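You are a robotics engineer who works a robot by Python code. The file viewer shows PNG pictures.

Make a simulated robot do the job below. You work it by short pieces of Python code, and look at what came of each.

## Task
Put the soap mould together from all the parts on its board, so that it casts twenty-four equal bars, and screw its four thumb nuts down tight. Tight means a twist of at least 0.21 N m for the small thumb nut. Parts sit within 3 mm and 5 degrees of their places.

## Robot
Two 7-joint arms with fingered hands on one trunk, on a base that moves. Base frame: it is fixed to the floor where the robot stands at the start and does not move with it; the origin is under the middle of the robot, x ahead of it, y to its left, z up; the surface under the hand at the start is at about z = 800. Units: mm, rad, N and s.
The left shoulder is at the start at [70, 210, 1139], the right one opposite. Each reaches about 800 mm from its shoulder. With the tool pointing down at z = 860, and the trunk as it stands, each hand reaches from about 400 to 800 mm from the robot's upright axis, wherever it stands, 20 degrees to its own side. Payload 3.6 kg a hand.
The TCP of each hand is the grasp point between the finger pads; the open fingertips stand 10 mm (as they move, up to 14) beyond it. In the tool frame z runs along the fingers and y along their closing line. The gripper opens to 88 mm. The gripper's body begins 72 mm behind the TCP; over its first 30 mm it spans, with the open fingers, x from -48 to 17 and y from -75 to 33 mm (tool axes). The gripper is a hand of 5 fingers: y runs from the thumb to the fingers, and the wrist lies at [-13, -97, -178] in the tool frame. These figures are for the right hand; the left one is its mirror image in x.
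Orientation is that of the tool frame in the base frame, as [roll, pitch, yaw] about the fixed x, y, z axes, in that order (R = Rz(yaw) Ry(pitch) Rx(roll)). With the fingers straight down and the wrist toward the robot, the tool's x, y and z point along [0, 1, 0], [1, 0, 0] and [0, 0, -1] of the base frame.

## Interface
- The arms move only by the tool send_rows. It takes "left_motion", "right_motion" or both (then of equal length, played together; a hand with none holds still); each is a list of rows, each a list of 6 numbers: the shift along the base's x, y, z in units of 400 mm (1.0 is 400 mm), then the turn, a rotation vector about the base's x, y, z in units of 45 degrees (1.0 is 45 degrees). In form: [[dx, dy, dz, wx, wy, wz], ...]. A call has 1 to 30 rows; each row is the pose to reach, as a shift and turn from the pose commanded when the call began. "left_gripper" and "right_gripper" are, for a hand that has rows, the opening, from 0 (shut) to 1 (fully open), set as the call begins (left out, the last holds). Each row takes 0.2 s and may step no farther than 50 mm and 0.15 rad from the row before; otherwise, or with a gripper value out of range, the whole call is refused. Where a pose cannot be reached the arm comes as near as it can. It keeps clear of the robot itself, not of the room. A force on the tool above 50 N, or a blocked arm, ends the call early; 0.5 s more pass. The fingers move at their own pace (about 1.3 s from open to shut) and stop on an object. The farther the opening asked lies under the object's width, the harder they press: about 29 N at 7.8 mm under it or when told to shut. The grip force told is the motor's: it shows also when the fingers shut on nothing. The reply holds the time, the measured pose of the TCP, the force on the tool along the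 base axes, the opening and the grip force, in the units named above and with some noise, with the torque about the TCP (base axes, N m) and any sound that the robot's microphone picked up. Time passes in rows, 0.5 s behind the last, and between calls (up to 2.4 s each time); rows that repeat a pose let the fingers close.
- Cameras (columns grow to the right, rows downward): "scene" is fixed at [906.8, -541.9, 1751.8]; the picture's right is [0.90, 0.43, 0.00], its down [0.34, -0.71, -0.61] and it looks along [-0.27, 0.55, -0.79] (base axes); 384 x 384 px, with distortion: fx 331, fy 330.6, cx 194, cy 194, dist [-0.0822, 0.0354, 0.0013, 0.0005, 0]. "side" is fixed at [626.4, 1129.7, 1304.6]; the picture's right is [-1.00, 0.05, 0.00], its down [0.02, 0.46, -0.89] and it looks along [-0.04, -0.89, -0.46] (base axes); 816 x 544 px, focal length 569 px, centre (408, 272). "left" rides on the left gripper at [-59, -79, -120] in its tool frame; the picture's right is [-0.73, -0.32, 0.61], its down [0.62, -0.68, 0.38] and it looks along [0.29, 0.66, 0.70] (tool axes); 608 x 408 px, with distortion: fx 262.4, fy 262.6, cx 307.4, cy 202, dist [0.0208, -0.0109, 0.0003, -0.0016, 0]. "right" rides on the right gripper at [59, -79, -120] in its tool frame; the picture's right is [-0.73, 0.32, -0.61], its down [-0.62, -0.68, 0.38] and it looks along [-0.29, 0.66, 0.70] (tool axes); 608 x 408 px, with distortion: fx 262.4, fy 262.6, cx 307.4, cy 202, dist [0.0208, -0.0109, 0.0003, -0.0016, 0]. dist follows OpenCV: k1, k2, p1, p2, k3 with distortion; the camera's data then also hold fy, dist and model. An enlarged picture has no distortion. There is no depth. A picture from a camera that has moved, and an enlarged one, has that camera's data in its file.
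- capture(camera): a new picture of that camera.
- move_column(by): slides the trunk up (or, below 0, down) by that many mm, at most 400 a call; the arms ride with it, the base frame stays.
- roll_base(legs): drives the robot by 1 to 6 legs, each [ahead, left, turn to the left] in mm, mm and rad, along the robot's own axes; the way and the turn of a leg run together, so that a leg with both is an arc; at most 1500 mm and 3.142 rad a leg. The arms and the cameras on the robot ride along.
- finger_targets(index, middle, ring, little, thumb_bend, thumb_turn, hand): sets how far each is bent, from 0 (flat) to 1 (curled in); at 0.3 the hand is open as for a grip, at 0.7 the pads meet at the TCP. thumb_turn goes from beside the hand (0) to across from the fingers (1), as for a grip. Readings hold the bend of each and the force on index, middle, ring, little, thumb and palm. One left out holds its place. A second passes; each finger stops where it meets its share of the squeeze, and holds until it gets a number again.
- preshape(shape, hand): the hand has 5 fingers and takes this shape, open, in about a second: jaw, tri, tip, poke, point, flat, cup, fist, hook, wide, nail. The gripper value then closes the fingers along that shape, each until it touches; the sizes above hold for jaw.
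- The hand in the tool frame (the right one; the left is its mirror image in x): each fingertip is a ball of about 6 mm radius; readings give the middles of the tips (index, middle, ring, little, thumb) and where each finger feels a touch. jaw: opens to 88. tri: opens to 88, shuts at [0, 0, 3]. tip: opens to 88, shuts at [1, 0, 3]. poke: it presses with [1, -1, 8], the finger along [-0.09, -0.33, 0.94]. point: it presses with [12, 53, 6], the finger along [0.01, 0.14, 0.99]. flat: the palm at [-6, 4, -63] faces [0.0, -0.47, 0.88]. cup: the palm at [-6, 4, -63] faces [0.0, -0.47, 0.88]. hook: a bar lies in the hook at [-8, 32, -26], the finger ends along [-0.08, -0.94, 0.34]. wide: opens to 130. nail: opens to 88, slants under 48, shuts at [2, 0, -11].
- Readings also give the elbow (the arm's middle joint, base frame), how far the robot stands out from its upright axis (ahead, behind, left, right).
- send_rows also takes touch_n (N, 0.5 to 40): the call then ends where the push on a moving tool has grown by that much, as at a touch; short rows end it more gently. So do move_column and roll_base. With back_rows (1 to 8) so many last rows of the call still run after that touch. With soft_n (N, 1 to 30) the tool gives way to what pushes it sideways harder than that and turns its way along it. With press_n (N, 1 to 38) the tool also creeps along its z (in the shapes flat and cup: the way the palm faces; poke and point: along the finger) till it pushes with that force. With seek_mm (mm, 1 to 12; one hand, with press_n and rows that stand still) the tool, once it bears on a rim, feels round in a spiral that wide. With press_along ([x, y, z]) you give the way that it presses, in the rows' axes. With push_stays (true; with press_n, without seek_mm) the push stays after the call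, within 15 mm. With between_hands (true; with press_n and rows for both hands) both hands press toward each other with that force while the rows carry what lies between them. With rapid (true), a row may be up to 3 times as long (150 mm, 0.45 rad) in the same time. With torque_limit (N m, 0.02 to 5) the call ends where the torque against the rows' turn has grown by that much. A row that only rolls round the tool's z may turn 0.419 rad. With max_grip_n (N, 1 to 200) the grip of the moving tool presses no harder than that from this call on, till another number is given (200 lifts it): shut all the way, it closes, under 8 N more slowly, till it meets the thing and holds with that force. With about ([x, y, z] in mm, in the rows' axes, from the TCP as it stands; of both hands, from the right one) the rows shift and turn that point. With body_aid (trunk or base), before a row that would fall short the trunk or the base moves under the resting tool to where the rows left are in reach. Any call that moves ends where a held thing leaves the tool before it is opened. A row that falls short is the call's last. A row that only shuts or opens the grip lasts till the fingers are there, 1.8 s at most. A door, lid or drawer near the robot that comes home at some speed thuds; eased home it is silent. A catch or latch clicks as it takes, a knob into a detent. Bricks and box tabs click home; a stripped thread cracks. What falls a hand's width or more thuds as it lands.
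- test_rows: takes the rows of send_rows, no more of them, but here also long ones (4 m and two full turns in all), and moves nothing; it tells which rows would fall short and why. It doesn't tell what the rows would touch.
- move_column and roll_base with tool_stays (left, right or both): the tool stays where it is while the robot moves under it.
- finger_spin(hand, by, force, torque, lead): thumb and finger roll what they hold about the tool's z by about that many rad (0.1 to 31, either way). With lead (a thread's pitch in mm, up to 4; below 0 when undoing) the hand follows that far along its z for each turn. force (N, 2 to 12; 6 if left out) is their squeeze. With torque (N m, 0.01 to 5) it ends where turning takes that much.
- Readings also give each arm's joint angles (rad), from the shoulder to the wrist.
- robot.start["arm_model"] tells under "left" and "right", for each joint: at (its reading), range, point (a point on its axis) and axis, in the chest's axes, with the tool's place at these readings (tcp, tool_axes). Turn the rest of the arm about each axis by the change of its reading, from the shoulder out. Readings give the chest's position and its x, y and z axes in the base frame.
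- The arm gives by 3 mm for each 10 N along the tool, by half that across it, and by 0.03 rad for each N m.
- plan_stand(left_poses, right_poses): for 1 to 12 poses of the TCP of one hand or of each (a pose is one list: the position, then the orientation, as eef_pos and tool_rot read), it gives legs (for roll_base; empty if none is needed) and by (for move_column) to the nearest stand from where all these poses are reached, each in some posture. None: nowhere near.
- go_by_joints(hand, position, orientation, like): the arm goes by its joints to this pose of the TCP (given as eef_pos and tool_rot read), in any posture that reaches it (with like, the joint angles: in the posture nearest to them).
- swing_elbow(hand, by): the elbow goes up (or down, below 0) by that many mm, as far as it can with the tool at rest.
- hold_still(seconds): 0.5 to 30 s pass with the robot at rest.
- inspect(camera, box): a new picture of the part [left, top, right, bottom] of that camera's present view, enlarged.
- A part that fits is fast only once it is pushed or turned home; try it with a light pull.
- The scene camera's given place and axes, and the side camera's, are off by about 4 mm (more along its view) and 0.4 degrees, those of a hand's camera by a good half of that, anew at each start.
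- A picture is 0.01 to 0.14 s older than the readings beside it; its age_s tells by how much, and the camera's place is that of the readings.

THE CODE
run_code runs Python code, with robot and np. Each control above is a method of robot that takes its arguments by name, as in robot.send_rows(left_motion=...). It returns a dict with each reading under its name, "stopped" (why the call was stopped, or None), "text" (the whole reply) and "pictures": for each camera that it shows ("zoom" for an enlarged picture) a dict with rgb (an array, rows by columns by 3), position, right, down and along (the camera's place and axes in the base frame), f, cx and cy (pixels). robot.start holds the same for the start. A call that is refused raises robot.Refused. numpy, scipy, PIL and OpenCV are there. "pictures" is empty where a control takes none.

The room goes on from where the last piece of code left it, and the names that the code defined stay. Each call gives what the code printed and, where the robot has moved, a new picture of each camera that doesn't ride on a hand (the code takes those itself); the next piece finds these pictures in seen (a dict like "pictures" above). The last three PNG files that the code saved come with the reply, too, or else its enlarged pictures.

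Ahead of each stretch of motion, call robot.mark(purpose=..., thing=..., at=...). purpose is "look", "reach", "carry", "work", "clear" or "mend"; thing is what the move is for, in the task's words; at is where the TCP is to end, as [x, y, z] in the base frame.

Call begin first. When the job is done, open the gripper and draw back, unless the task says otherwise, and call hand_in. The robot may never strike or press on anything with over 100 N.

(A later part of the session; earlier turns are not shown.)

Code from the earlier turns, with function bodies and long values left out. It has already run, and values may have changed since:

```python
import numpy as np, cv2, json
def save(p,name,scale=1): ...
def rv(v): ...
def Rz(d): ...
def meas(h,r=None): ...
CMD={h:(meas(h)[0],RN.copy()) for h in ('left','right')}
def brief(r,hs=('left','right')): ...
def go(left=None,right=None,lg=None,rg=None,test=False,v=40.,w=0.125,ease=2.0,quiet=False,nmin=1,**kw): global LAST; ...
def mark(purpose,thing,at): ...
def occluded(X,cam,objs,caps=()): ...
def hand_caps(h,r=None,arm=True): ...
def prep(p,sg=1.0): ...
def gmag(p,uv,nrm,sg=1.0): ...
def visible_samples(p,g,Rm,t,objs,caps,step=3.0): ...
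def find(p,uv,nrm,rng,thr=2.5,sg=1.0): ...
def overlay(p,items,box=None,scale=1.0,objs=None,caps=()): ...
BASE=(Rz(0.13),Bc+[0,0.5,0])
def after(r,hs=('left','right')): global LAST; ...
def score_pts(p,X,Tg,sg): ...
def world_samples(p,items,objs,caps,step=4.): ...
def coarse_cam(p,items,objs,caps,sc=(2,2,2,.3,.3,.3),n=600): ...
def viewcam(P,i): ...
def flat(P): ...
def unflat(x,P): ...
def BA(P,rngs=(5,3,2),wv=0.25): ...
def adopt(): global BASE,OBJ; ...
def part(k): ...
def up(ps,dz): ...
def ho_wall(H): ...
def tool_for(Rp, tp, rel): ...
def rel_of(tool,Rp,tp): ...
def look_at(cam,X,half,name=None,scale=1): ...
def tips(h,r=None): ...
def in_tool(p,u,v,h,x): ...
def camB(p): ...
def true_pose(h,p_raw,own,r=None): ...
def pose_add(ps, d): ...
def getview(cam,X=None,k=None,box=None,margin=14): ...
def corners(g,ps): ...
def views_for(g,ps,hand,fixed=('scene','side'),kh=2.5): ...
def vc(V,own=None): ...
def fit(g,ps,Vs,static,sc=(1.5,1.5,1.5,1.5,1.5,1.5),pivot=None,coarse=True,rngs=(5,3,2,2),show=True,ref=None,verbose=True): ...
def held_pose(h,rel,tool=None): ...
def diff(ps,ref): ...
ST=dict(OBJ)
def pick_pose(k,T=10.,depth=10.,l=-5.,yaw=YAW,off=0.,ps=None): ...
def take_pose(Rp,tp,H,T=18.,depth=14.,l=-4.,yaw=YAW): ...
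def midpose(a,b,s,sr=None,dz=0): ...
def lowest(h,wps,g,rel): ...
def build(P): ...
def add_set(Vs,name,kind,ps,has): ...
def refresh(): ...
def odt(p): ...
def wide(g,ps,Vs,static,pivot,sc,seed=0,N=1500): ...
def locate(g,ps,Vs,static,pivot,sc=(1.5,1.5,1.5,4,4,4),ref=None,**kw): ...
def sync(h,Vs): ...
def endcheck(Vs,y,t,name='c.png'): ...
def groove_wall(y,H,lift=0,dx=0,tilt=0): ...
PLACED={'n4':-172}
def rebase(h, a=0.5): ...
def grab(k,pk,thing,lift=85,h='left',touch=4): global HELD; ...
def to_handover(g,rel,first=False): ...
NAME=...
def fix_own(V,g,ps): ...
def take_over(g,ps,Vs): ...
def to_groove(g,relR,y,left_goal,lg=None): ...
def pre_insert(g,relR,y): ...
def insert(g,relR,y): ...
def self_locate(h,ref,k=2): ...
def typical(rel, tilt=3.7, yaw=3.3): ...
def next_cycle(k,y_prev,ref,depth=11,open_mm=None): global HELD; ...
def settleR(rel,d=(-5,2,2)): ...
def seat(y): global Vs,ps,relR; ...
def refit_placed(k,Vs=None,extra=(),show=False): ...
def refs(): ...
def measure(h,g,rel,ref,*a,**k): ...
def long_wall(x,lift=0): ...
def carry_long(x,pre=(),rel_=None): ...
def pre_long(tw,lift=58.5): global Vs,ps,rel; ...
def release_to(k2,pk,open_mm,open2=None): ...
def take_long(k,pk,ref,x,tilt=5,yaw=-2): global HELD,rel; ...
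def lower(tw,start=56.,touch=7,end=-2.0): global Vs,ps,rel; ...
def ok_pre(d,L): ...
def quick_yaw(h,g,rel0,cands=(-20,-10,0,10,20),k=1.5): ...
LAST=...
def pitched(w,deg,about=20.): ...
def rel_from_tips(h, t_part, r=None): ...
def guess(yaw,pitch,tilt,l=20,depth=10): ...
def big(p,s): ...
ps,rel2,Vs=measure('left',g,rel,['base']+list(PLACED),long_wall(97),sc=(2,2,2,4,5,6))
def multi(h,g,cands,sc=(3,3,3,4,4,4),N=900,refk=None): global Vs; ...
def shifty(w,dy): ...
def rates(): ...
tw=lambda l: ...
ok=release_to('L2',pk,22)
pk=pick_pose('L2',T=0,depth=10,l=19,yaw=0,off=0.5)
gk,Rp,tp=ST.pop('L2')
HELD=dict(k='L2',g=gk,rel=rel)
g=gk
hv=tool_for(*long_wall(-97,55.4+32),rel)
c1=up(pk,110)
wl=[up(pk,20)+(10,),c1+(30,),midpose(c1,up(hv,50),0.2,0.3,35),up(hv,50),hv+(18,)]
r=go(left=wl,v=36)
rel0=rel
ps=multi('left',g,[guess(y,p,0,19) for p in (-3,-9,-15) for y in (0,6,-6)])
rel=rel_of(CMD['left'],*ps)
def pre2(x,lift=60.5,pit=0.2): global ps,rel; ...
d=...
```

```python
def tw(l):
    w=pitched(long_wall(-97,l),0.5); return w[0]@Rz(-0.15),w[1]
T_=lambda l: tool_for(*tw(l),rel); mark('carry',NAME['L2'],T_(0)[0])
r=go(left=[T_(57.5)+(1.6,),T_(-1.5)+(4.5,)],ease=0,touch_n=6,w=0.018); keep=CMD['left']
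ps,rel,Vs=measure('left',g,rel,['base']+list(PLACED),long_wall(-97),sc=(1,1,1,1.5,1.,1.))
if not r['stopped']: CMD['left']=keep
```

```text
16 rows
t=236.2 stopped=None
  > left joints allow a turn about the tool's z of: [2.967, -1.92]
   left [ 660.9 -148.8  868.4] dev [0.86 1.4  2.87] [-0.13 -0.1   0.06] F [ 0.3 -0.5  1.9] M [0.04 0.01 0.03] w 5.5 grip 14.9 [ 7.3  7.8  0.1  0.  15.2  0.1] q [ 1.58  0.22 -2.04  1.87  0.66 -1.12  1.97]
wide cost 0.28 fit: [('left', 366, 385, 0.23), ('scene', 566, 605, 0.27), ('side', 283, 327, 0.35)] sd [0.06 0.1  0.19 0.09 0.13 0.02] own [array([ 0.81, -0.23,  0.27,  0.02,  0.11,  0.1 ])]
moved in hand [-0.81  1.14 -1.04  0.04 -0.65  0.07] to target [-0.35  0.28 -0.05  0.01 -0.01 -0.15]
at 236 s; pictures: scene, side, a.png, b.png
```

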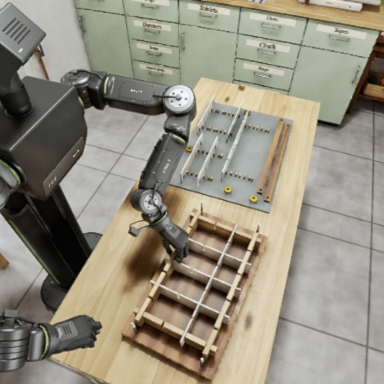

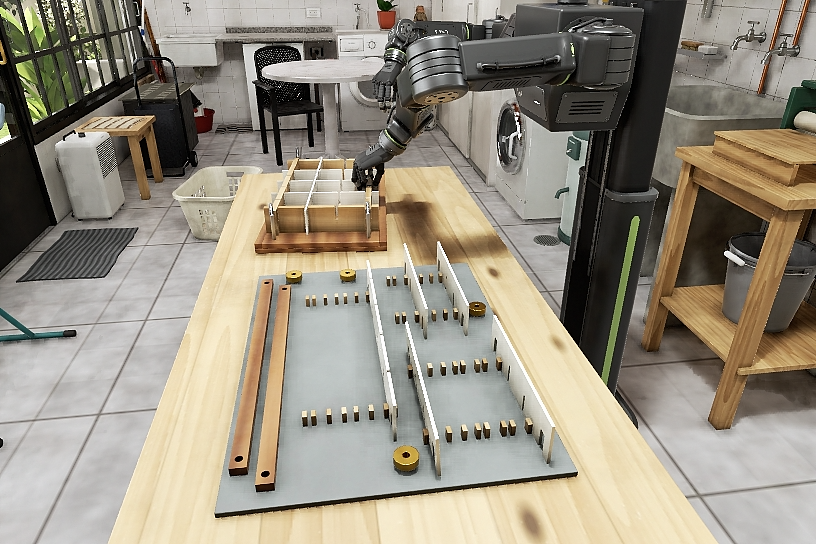

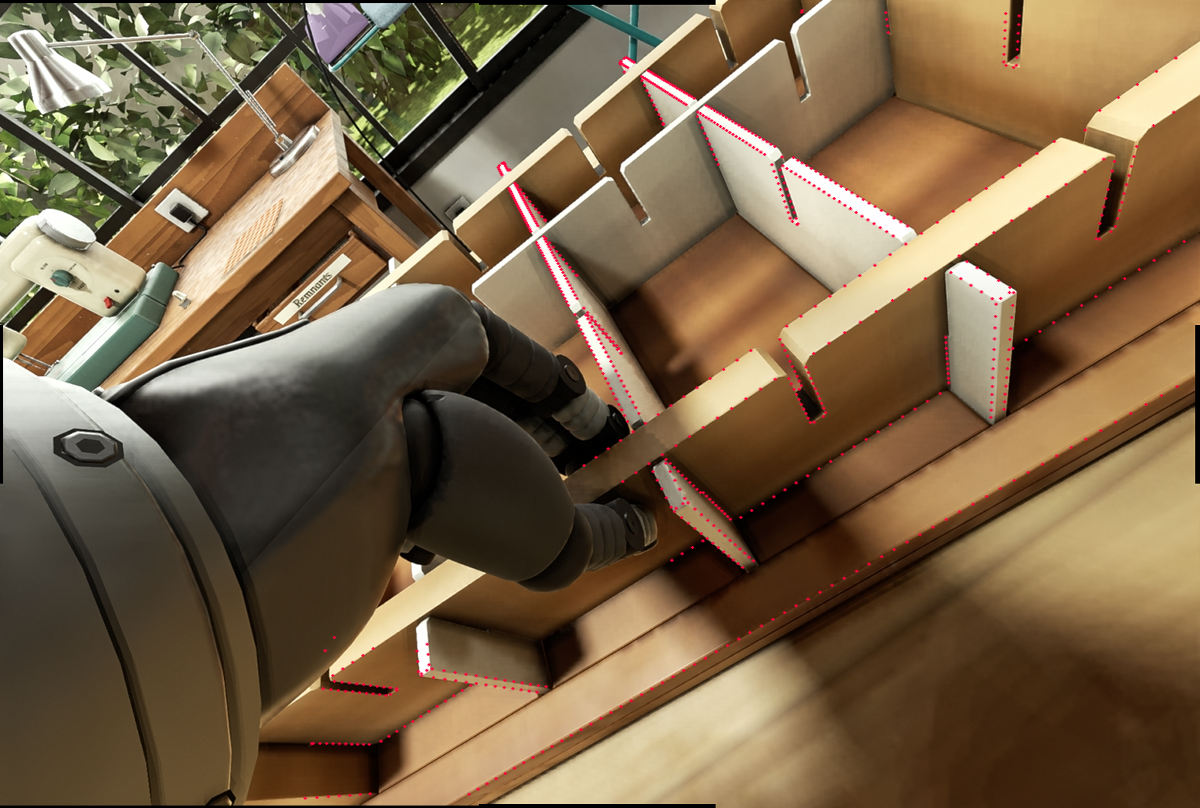

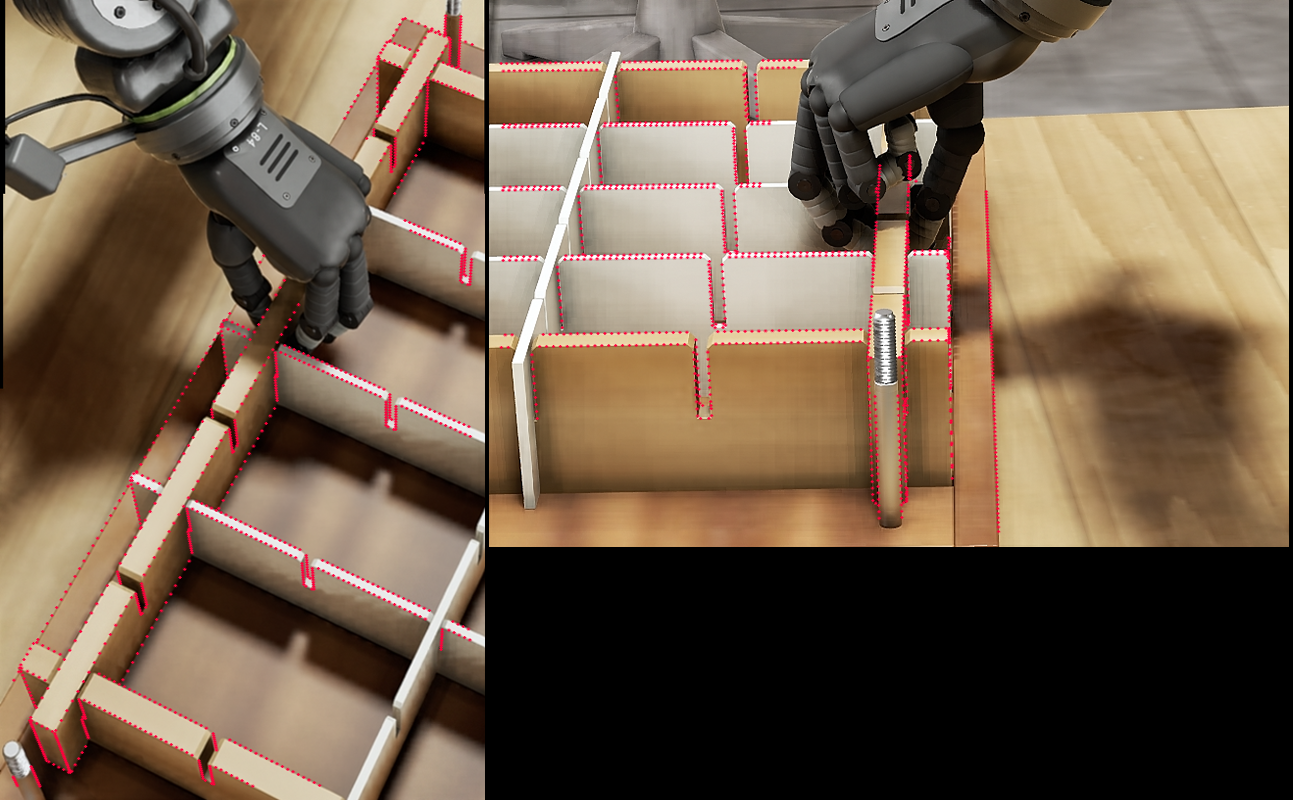

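```python
pk=pick_pose('L1',T=0,depth=9,l=19,yaw=0,off=0.5); print(pk[0])
ok=release_to('L1',pk,21,15); print(ok)
V=self_locate('left',['L1','f3','f1','b1','b2'])
```

```text
[636.11 441.9  853.55]
22 rows; every row is in reach
left fingertips at the last pose, as now bent (base frame): [[653.0, 438.0, 881.0], [651.0, 451.0, 882.0], [627.0, 463.0, 932.0], [626.0, 473.0, 938.0], [618.0, 441.0, 882.0]]
22 rows
t=243.9 stopped=None
  > left joints allow a turn about the tool's z of: [0.0, 0.0]
   left [635.8 444.6 883.6] dev [-0.31  2.7  -1.95] [ 0.02 -0.2   0.01] F [-0.5  0.8  0. ] M [-0.01  0.01 -0.01] w 15.7 grip 0.0 [0. 0. 0. 0. 0. 0.] q [ 1.69  1.42 -2.12  1.42  1.68 -0.5  -0.04]
True
own left [-1.39 -0.88 -0.48 -0.    0.04  0.03] cmd shift [ 0.35  3.02 -0.49]
at 244 s; pictures: scene, side, c.png
```

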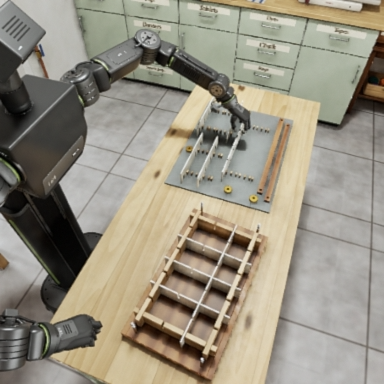

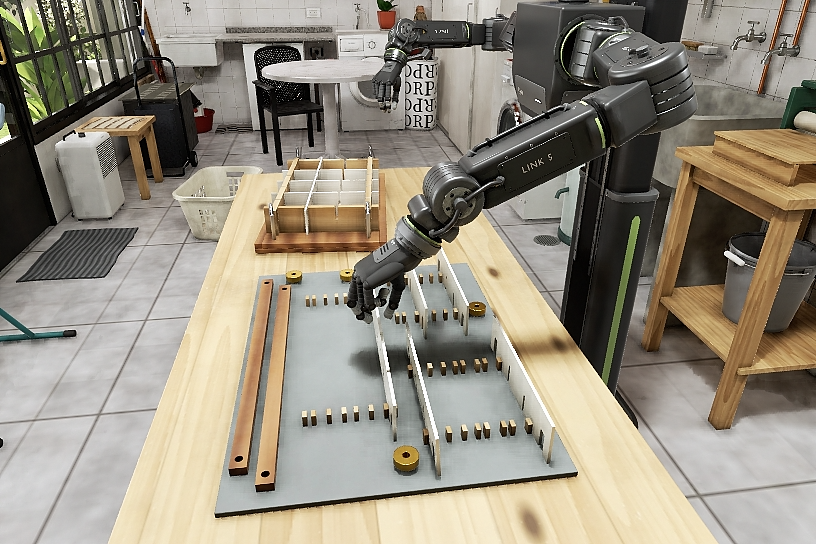

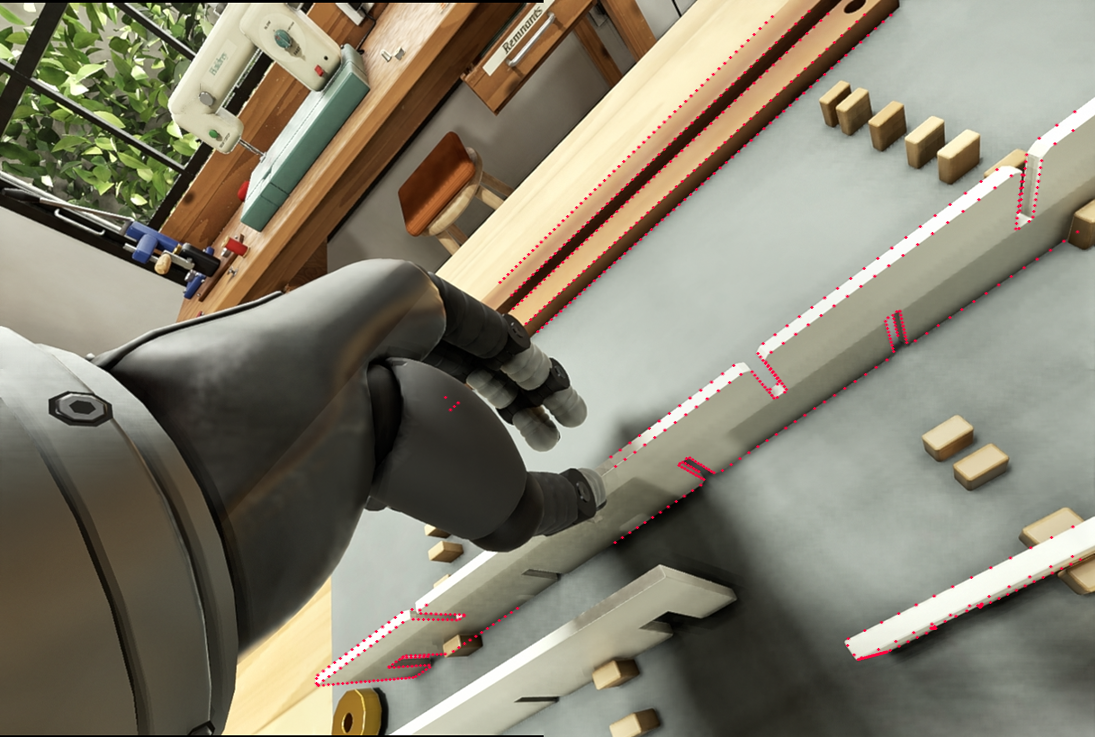

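```python
Vn5=V
def take2(k,pk,hvw,grip=15,tilt=4,hover=24,l=19,thumb=9):
    global HELD,rel,g,ps
    mark('reach',NAME[k],pk[0]); r=go(left=[pk+(10,)],touch_n=4,ease=1.0,quiet=True)
    if r['stopped']: brief(r,['left']); return False
    r=go(left=[CMD['left']],lg=0,max_grip_n=grip,quiet=True); print(np.array(r['left_fingertips'])[[0,1,4]],r['left_finger forces'])
    if r['left_finger forces'][4]<thumb: return False
    gk,Rp,tp=ST.pop(k); rel=typical(rel_of(CMD['left'],Rp,tp),tilt,0); HELD=dict(k=k,g=gk,rel=rel); g=gk
    return True
assert take2('L1',pk,None,grip=18)
hv=tool_for(*long_wall(-31,55.4+22),rel); c1=up(pk,105)
wl=[up(pk,20)+(12,),c1+(34,),midpose(c1,up(hv,45),0.2,0.3,25),up(hv,45),hv+(20,)]; print('lowest',lowest('left',wl,g,rel))
r=go(left=wl,test=True)
assert 'every row' in r['text']
mark('carry',NAME['L1'],hv[0]); r=go(left=wl); print(np.array(r['left_fingertips'])[[0,1,4]])
def look_held(target,cands,sc=(3,3,3,4,4,4)):
    global ps,rel
    rel0=rel; ps=multi('left',g,cands,sc=sc)
    CMD['left']=sync('left',Vs); rel=rel_of(CMD['left'],*ps); HELD['rel']=rel
    d=diff(ps,target); print('in-hand change',diff(rel,rel0),'to target',d,'lowest',corners(g,ps)[:,2].min()); print('tips in part',((tips('left')-ps[1])@ps[0])[[0,1,4]].tolist()); return d
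tcp=meas('left')[0]
d=look_held(long_wall(-31),[guess(y,p,0,19) for p in (-2,-8) for y in (0,6,-6)])
```

```text
[[-10.9   2.5   2.4]
 [  5.8   3.1   3.1]
 [ -1.1  -8.    3. ]] [10.6, 8.6, 0.1, 0.0, 18.3, 0.0]
lowest [810. 819. 839. 869. 899. 919. 929. 938. 943. 944. 944. 944. 945. 945.
 945. 945. 945. 946. 946. 946. 938. 921. 906. 901.]
24 rows; every row is in reach
left fingertips at the last pose, as now bent (base frame): [[728.0, -161.0, 944.0], [728.0, -144.0, 944.0], [715.0, -129.0, 999.0], [714.0, -120.0, 1004.0], [717.0, -151.0, 944.0]]
24 rows
t=253.8 stopped=None
  > left joints allow a turn about the tool's z of: [0.873, -1.047]
   left [ 725.6 -149.9  945.3] dev [-0.02 -2.05 -2.25] [-0.12  0.24  0.14] F [-0.4  0.5 -0.1] M [-0.02  0.   -0.01] w 0.3 grip 17.9 [ 9.1  8.2  0.   0.1 17.3  0. ] q [ 1.7   0.15 -1.93  1.67  0.91 -1.19  1.67]
[[-5.9  4.   4.3]
 [ 9.5  3.3  3.2]
 [ 0.5 -6.8  2.4]]
costs [np.float64(0.3)]
fit: [('left', 530, 544, 0.25), ('scene', 702, 736, 0.24), ('side', 629, 697, 0.41)] sd [0.06 0.14 0.23 0.08 0.09 0.02] own [array([ 0.99, -0.5 , -1.24, -0.  ,  0.01, -0.11])]
in-hand change [ 2.69 -0.94 -0.29 -0.23 -4.04  2.42] to target [-0.78 -0.16 75.25 -0.   -3.84  2.62] lowest 886.2010670507153
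tips in part [[10.737831670690605, -4.121597505144007, -13.947158705166343], [26.192581425977785, -4.0190370279146395, -13.960991635496127], [17.66978835717825, 6.490962781210529, -13.218090350927868]]
at 254 s; pictures: scene, side, a.png, b.png
```

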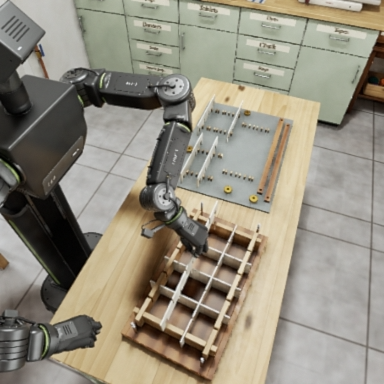

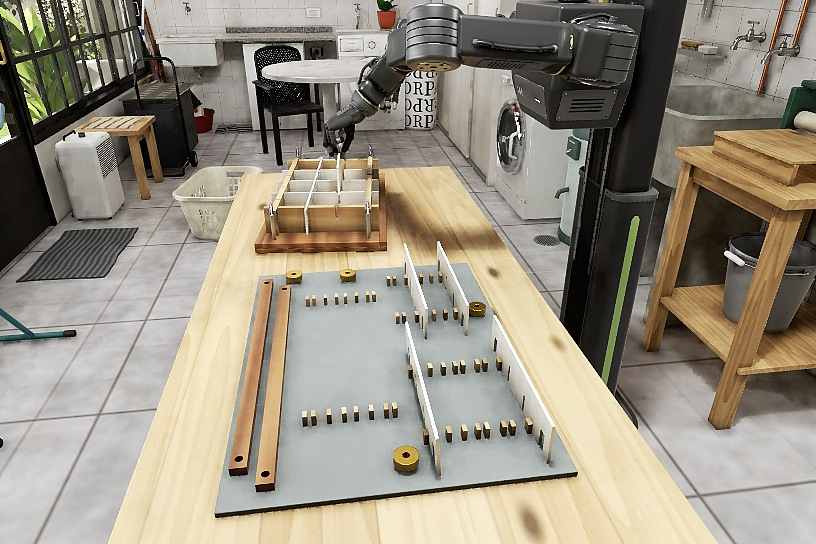

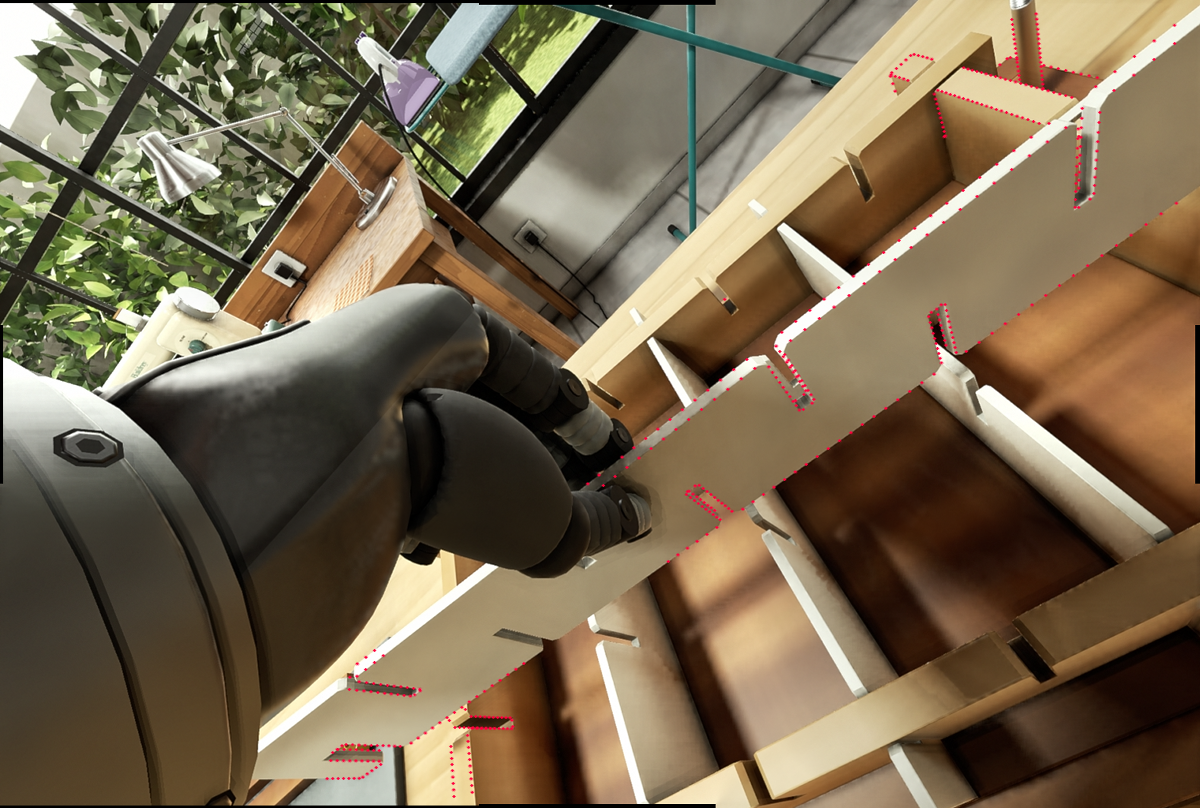

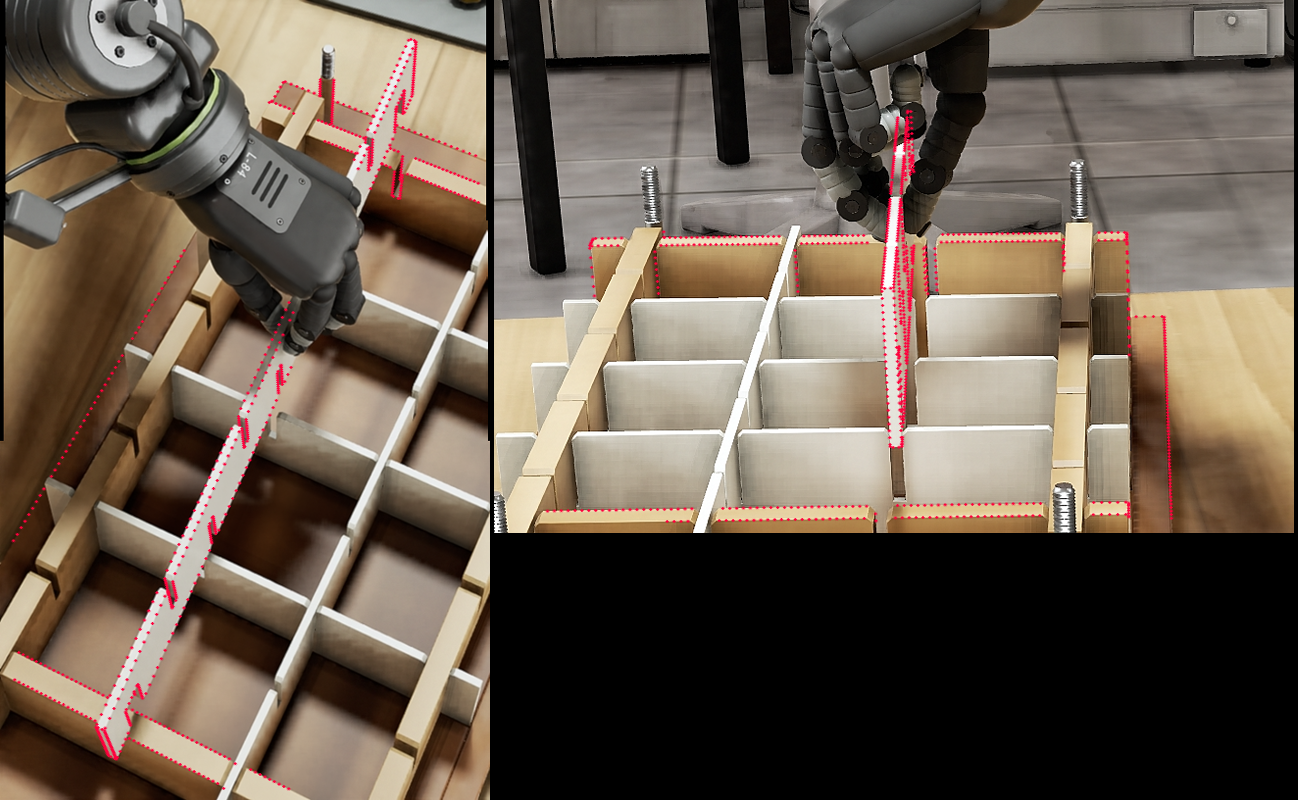

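```python
d=pre2(-31,60.5,0.4)
def lower2(x,pit=0.2,start=57.5):
    global ps,rel,Vs
    T_=lambda l: tool_for(*pitched(long_wall(x,l),pit),rel); mark('carry',NAME[HELD['k']],T_(0)[0])
    r=go(left=[T_(start)+(1.6,),T_(-1.5)+(4.5,)],ease=0,touch_n=6,w=0.018); keep=CMD['left']
    ps,rel,Vs=measure('left',g,rel,['base']+list(PLACED),long_wall(x),sc=(1,1,1,1.5,1.,1.))
    if not r['stopped']: CMD['left']=keep
if np.abs(d[:2]).max()<2.5 and abs(d[5])<1.2 and abs(d[4])<1.4 and abs(d[3])<2.5: lower2(-31)
```

```text
None [0.1, -0.3, -0.4]
costs [np.float64(0.28)]
fit: [('left', 529, 542, 0.3), ('scene', 700, 725, 0.23), ('side', 578, 632, 0.29)] sd [0.06 0.16 0.19 0.07 0.09 0.02] own [array([ 0.97, -0.39,  0.22, -0.03,  0.  ,  0.24])]
in-hand change [-0.36  0.7   0.48  0.14  0.34 -0.02] to target [ 0.67  1.11 61.73 -0.14  0.21 -0.06]
16 rows
t=258.9 stopped=stopped in row 15 (left hand): the force on the tool changed by as much as was asked; the commanded pose now lies on the row's line, as far along as the tool got
  > left joints allow a turn about the tool's z of: [0.873, -1.396]
  > stopped in row 15 (left hand): the force on the tool changed by as much as was asked; the commanded pose now lies on the row's line, as far along as the tool got
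   left [ 726.4 -149.9  886.9] dev [ 0.36  0.87 19.45] [-0.45  0.31 -0.12] F [-0.3  0.2 -1.1] M [-0.01  0.    0.02] w 0.3 grip 17.7 [10.2  7.6  0.   0.  18.1  0. ] q [ 1.58  0.17 -1.98  1.63  0.76 -1.05  1.73]
wide cost 0.29 fit: [('left', 403, 407, 0.24), ('scene', 567, 597, 0.23), ('side', 416, 467, 0.38)] sd [0.06 0.1  0.17 0.08 0.12 0.02] own [array([ 0.7 , -0.69,  0.35, -0.04, -0.05,  0.09])]
moved in hand [-1.04  0.63 -0.83 -0.33 -0.77  0.12] to target [-0.79 -0.18 17.05  0.   -0.23 -0.01]
at 259 s; pictures: scene, side, a.png, b.png
```

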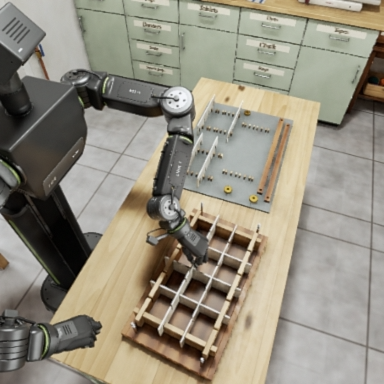

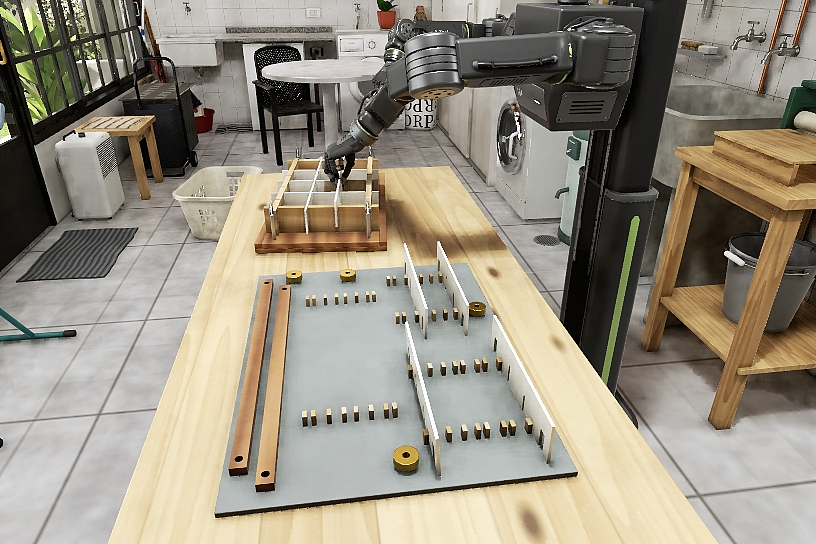

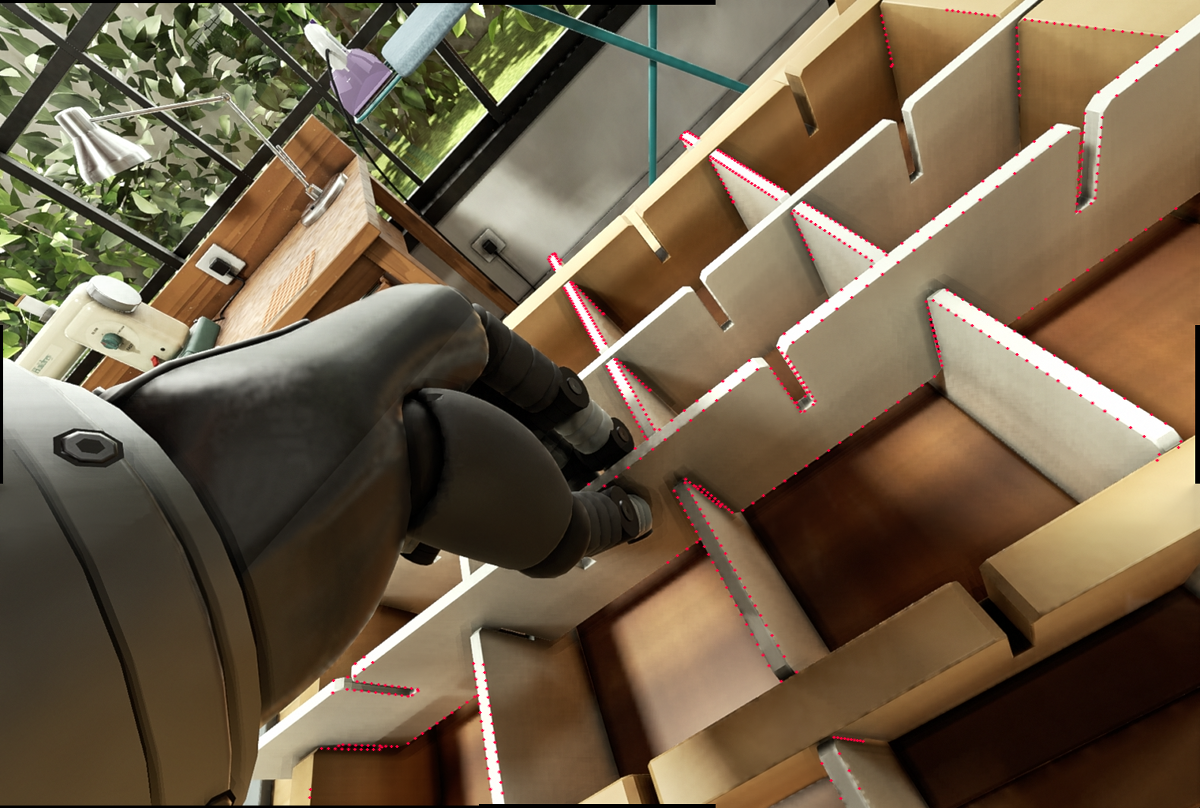

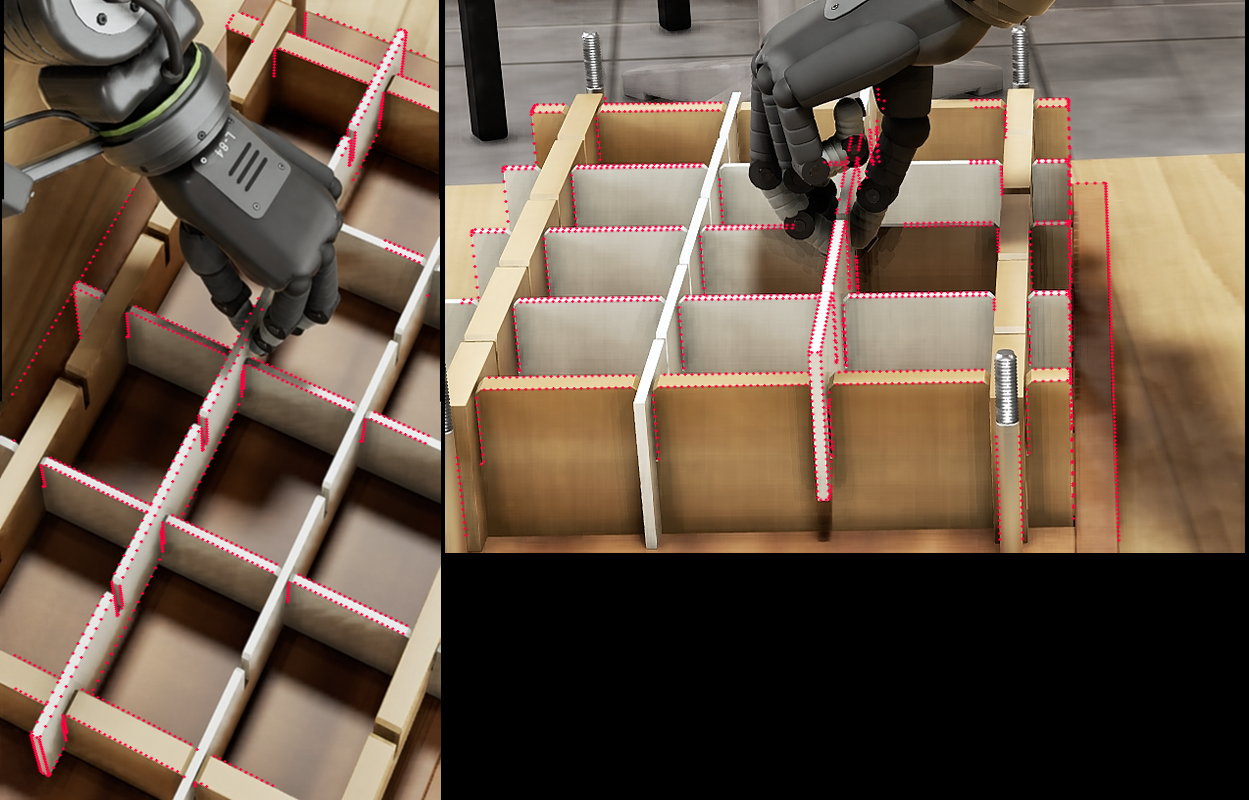

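```python
print(LAST['text'][:900]); print('tips in part',((tips('left')-ps[1])@ps[0])[[0,1,4]])
a=look_at('scene',[735,-158,885],45); c=look_at('left',[735,-160,880],28); b=look_at('side',[735,-158,885],45)
save(a,'a.png',2.4); save(c,'b.png',1.8); save(b,'c.png',1.3)
```

```text
time_s: 258.9
left_eef_pos: [726.4, -149.9, 886.9]
left_tool_rot: [3.077, 0.076, 1.53]
left_force: [-0.3, 0.2, -1.1]
left_wrist_torque: [-0.01, 0.0, 0.02]
left_width: 0.3
left_finger_force: 17.7
left_shape: tri
left_bend: [0.7, 0.71, 1.0, 1.0, 0.7, 1.0]
left_finger forces: [10.2, 7.6, 0.0, 0.0, 18.1, 0.0]
left_fingertips: [[-5.5, 3.9, 2.4], [9.1, 3.0, 2.8], [21.3, -4.5, -54.8], [30.3, -4.6, -59.3], [0.5, -6.8, 2.4]]
left_touch: [[-5.3, 1.0, 3.4], [8.9, 0.2, 3.2], -, -, [1.5, -3.6, 3.3]]
left_joint angles: [1.581, 0.173, -1.981, 1.632, 0.759, -1.052, 1.726]
left_elbow: [530.4, 135.8, 1173.9]
right_eef_pos: [601.5, -468.7, 987.9]
right_tool_rot: [-3.14, 0.004, 2.619]
right_force: [0.5, -0.1, -0.5]
right_wrist_torque: [0.0, 0.01, 0.0]
right_width: 26.8
right_finger_force: 0.0
right_shape: tri
right_bend: [0.57, 0.58, 0.95, 0.96, 0.57, 1.0]
right_finger forces: [0.0, 0.1, 0.1, 0.1, 0.0, 0.0]
tips in part [[ 11.87  -3.89 -11.14]
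 [ 26.41  -3.65 -12.76]
 [ 18.25   6.52 -12.31]]
at 259 s; pictures: a.png, b.png, c.png
```

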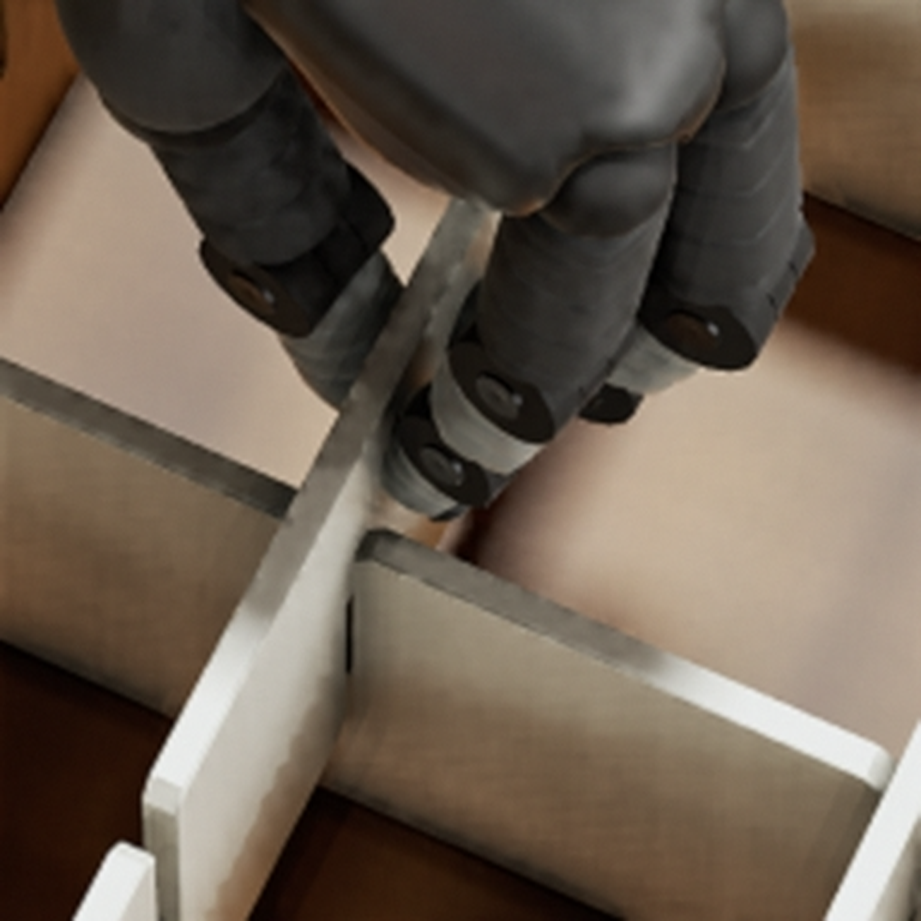

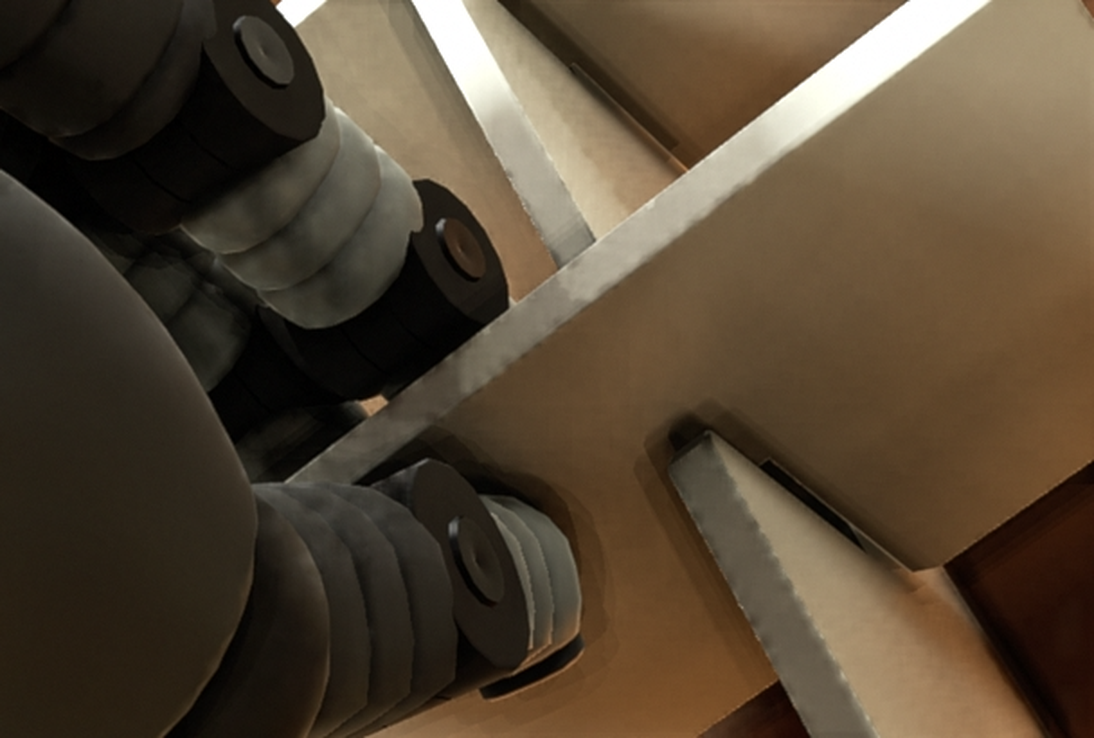

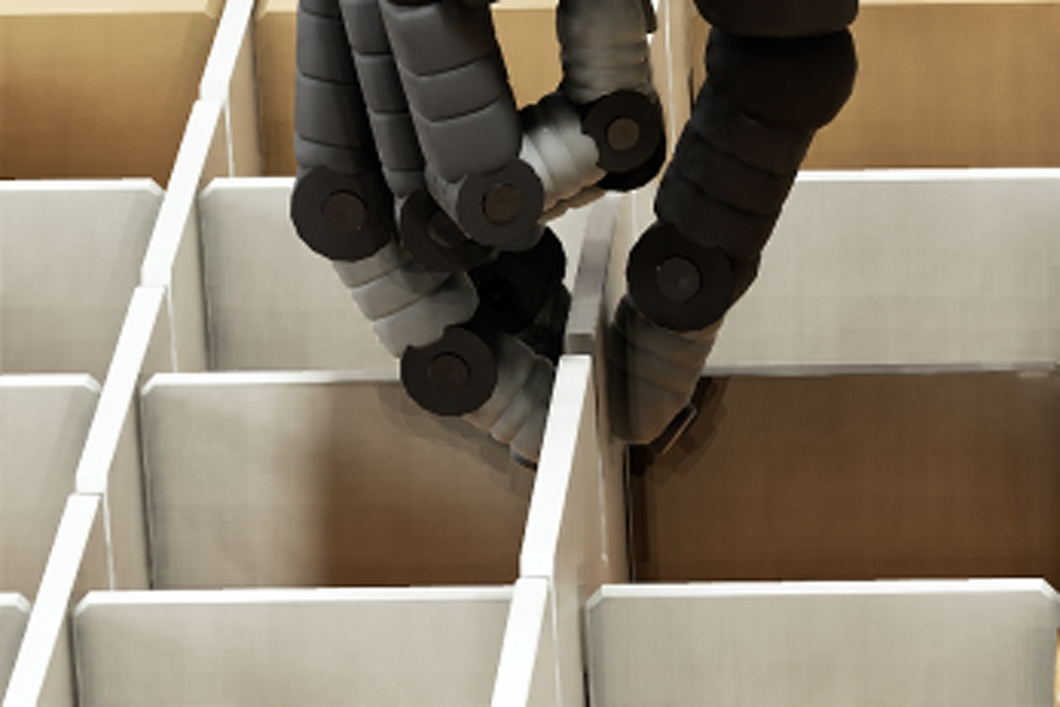

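```python
c0=CMD['left']; tg=tool_for(*long_wall(-31,-1.0),rel); by_=BASE[0]@[0,1,0]
Rr=rv(-np.radians(4.5)*(BASE[0]@[1,0,0]))   # hand's top leans toward +y
tg=(tg[0]+1.6*by_,Rr@tg[1]); m=midpose(c0,tg,0.3,0.8); m=(m[0]+1.0*by_,m[1])
mark('carry',NAME['L1'],tg[0]); r=go(left=[m+(3,),tg+(4,)],ease=0,touch_n=8,w=0.035); keep=CMD['left']
ps,rel,Vs=measure('left',g,rel,['base']+list(PLACED),long_wall(-31),sc=(1,1,1.5,1.5,3.,1.))
if not r['stopped']: CMD['left']=keep
```

```text
6 rows
t=260.5 stopped=None
  > left joints allow a turn about the tool's z of: [2.269, -1.571]
   left [ 725.6 -149.2  869.8] dev [-1.04 -0.98  1.27] [ 0.42 -0.4   0.14] F [ 0.3 -2.7  0.6] M [0.03 0.   0.06] w 0.3 grip 17.8 [ 9.9  8.3  0.   0.  18.1  0. ] q [ 1.52  0.22 -1.97  1.64  0.67 -0.99  1.78]
wide cost 0.32 fit: [('left', 368, 377, 0.25), ('scene', 520, 579, 0.29), ('side', 295, 331, 0.24)] sd [0.06 0.11 0.17 0.08 0.13 0.02] own [array([ 2.02, -0.04, -1.23, -0.02,  0.09, -0.03])]
moved in hand [ 0.77 -2.9  -0.1   0.09 -3.86 -0.13] to target [ 0.13 -0.22  1.02 -0.25  0.29 -0.  ]
at 260 s; pictures: scene, side, a.png, b.png
```

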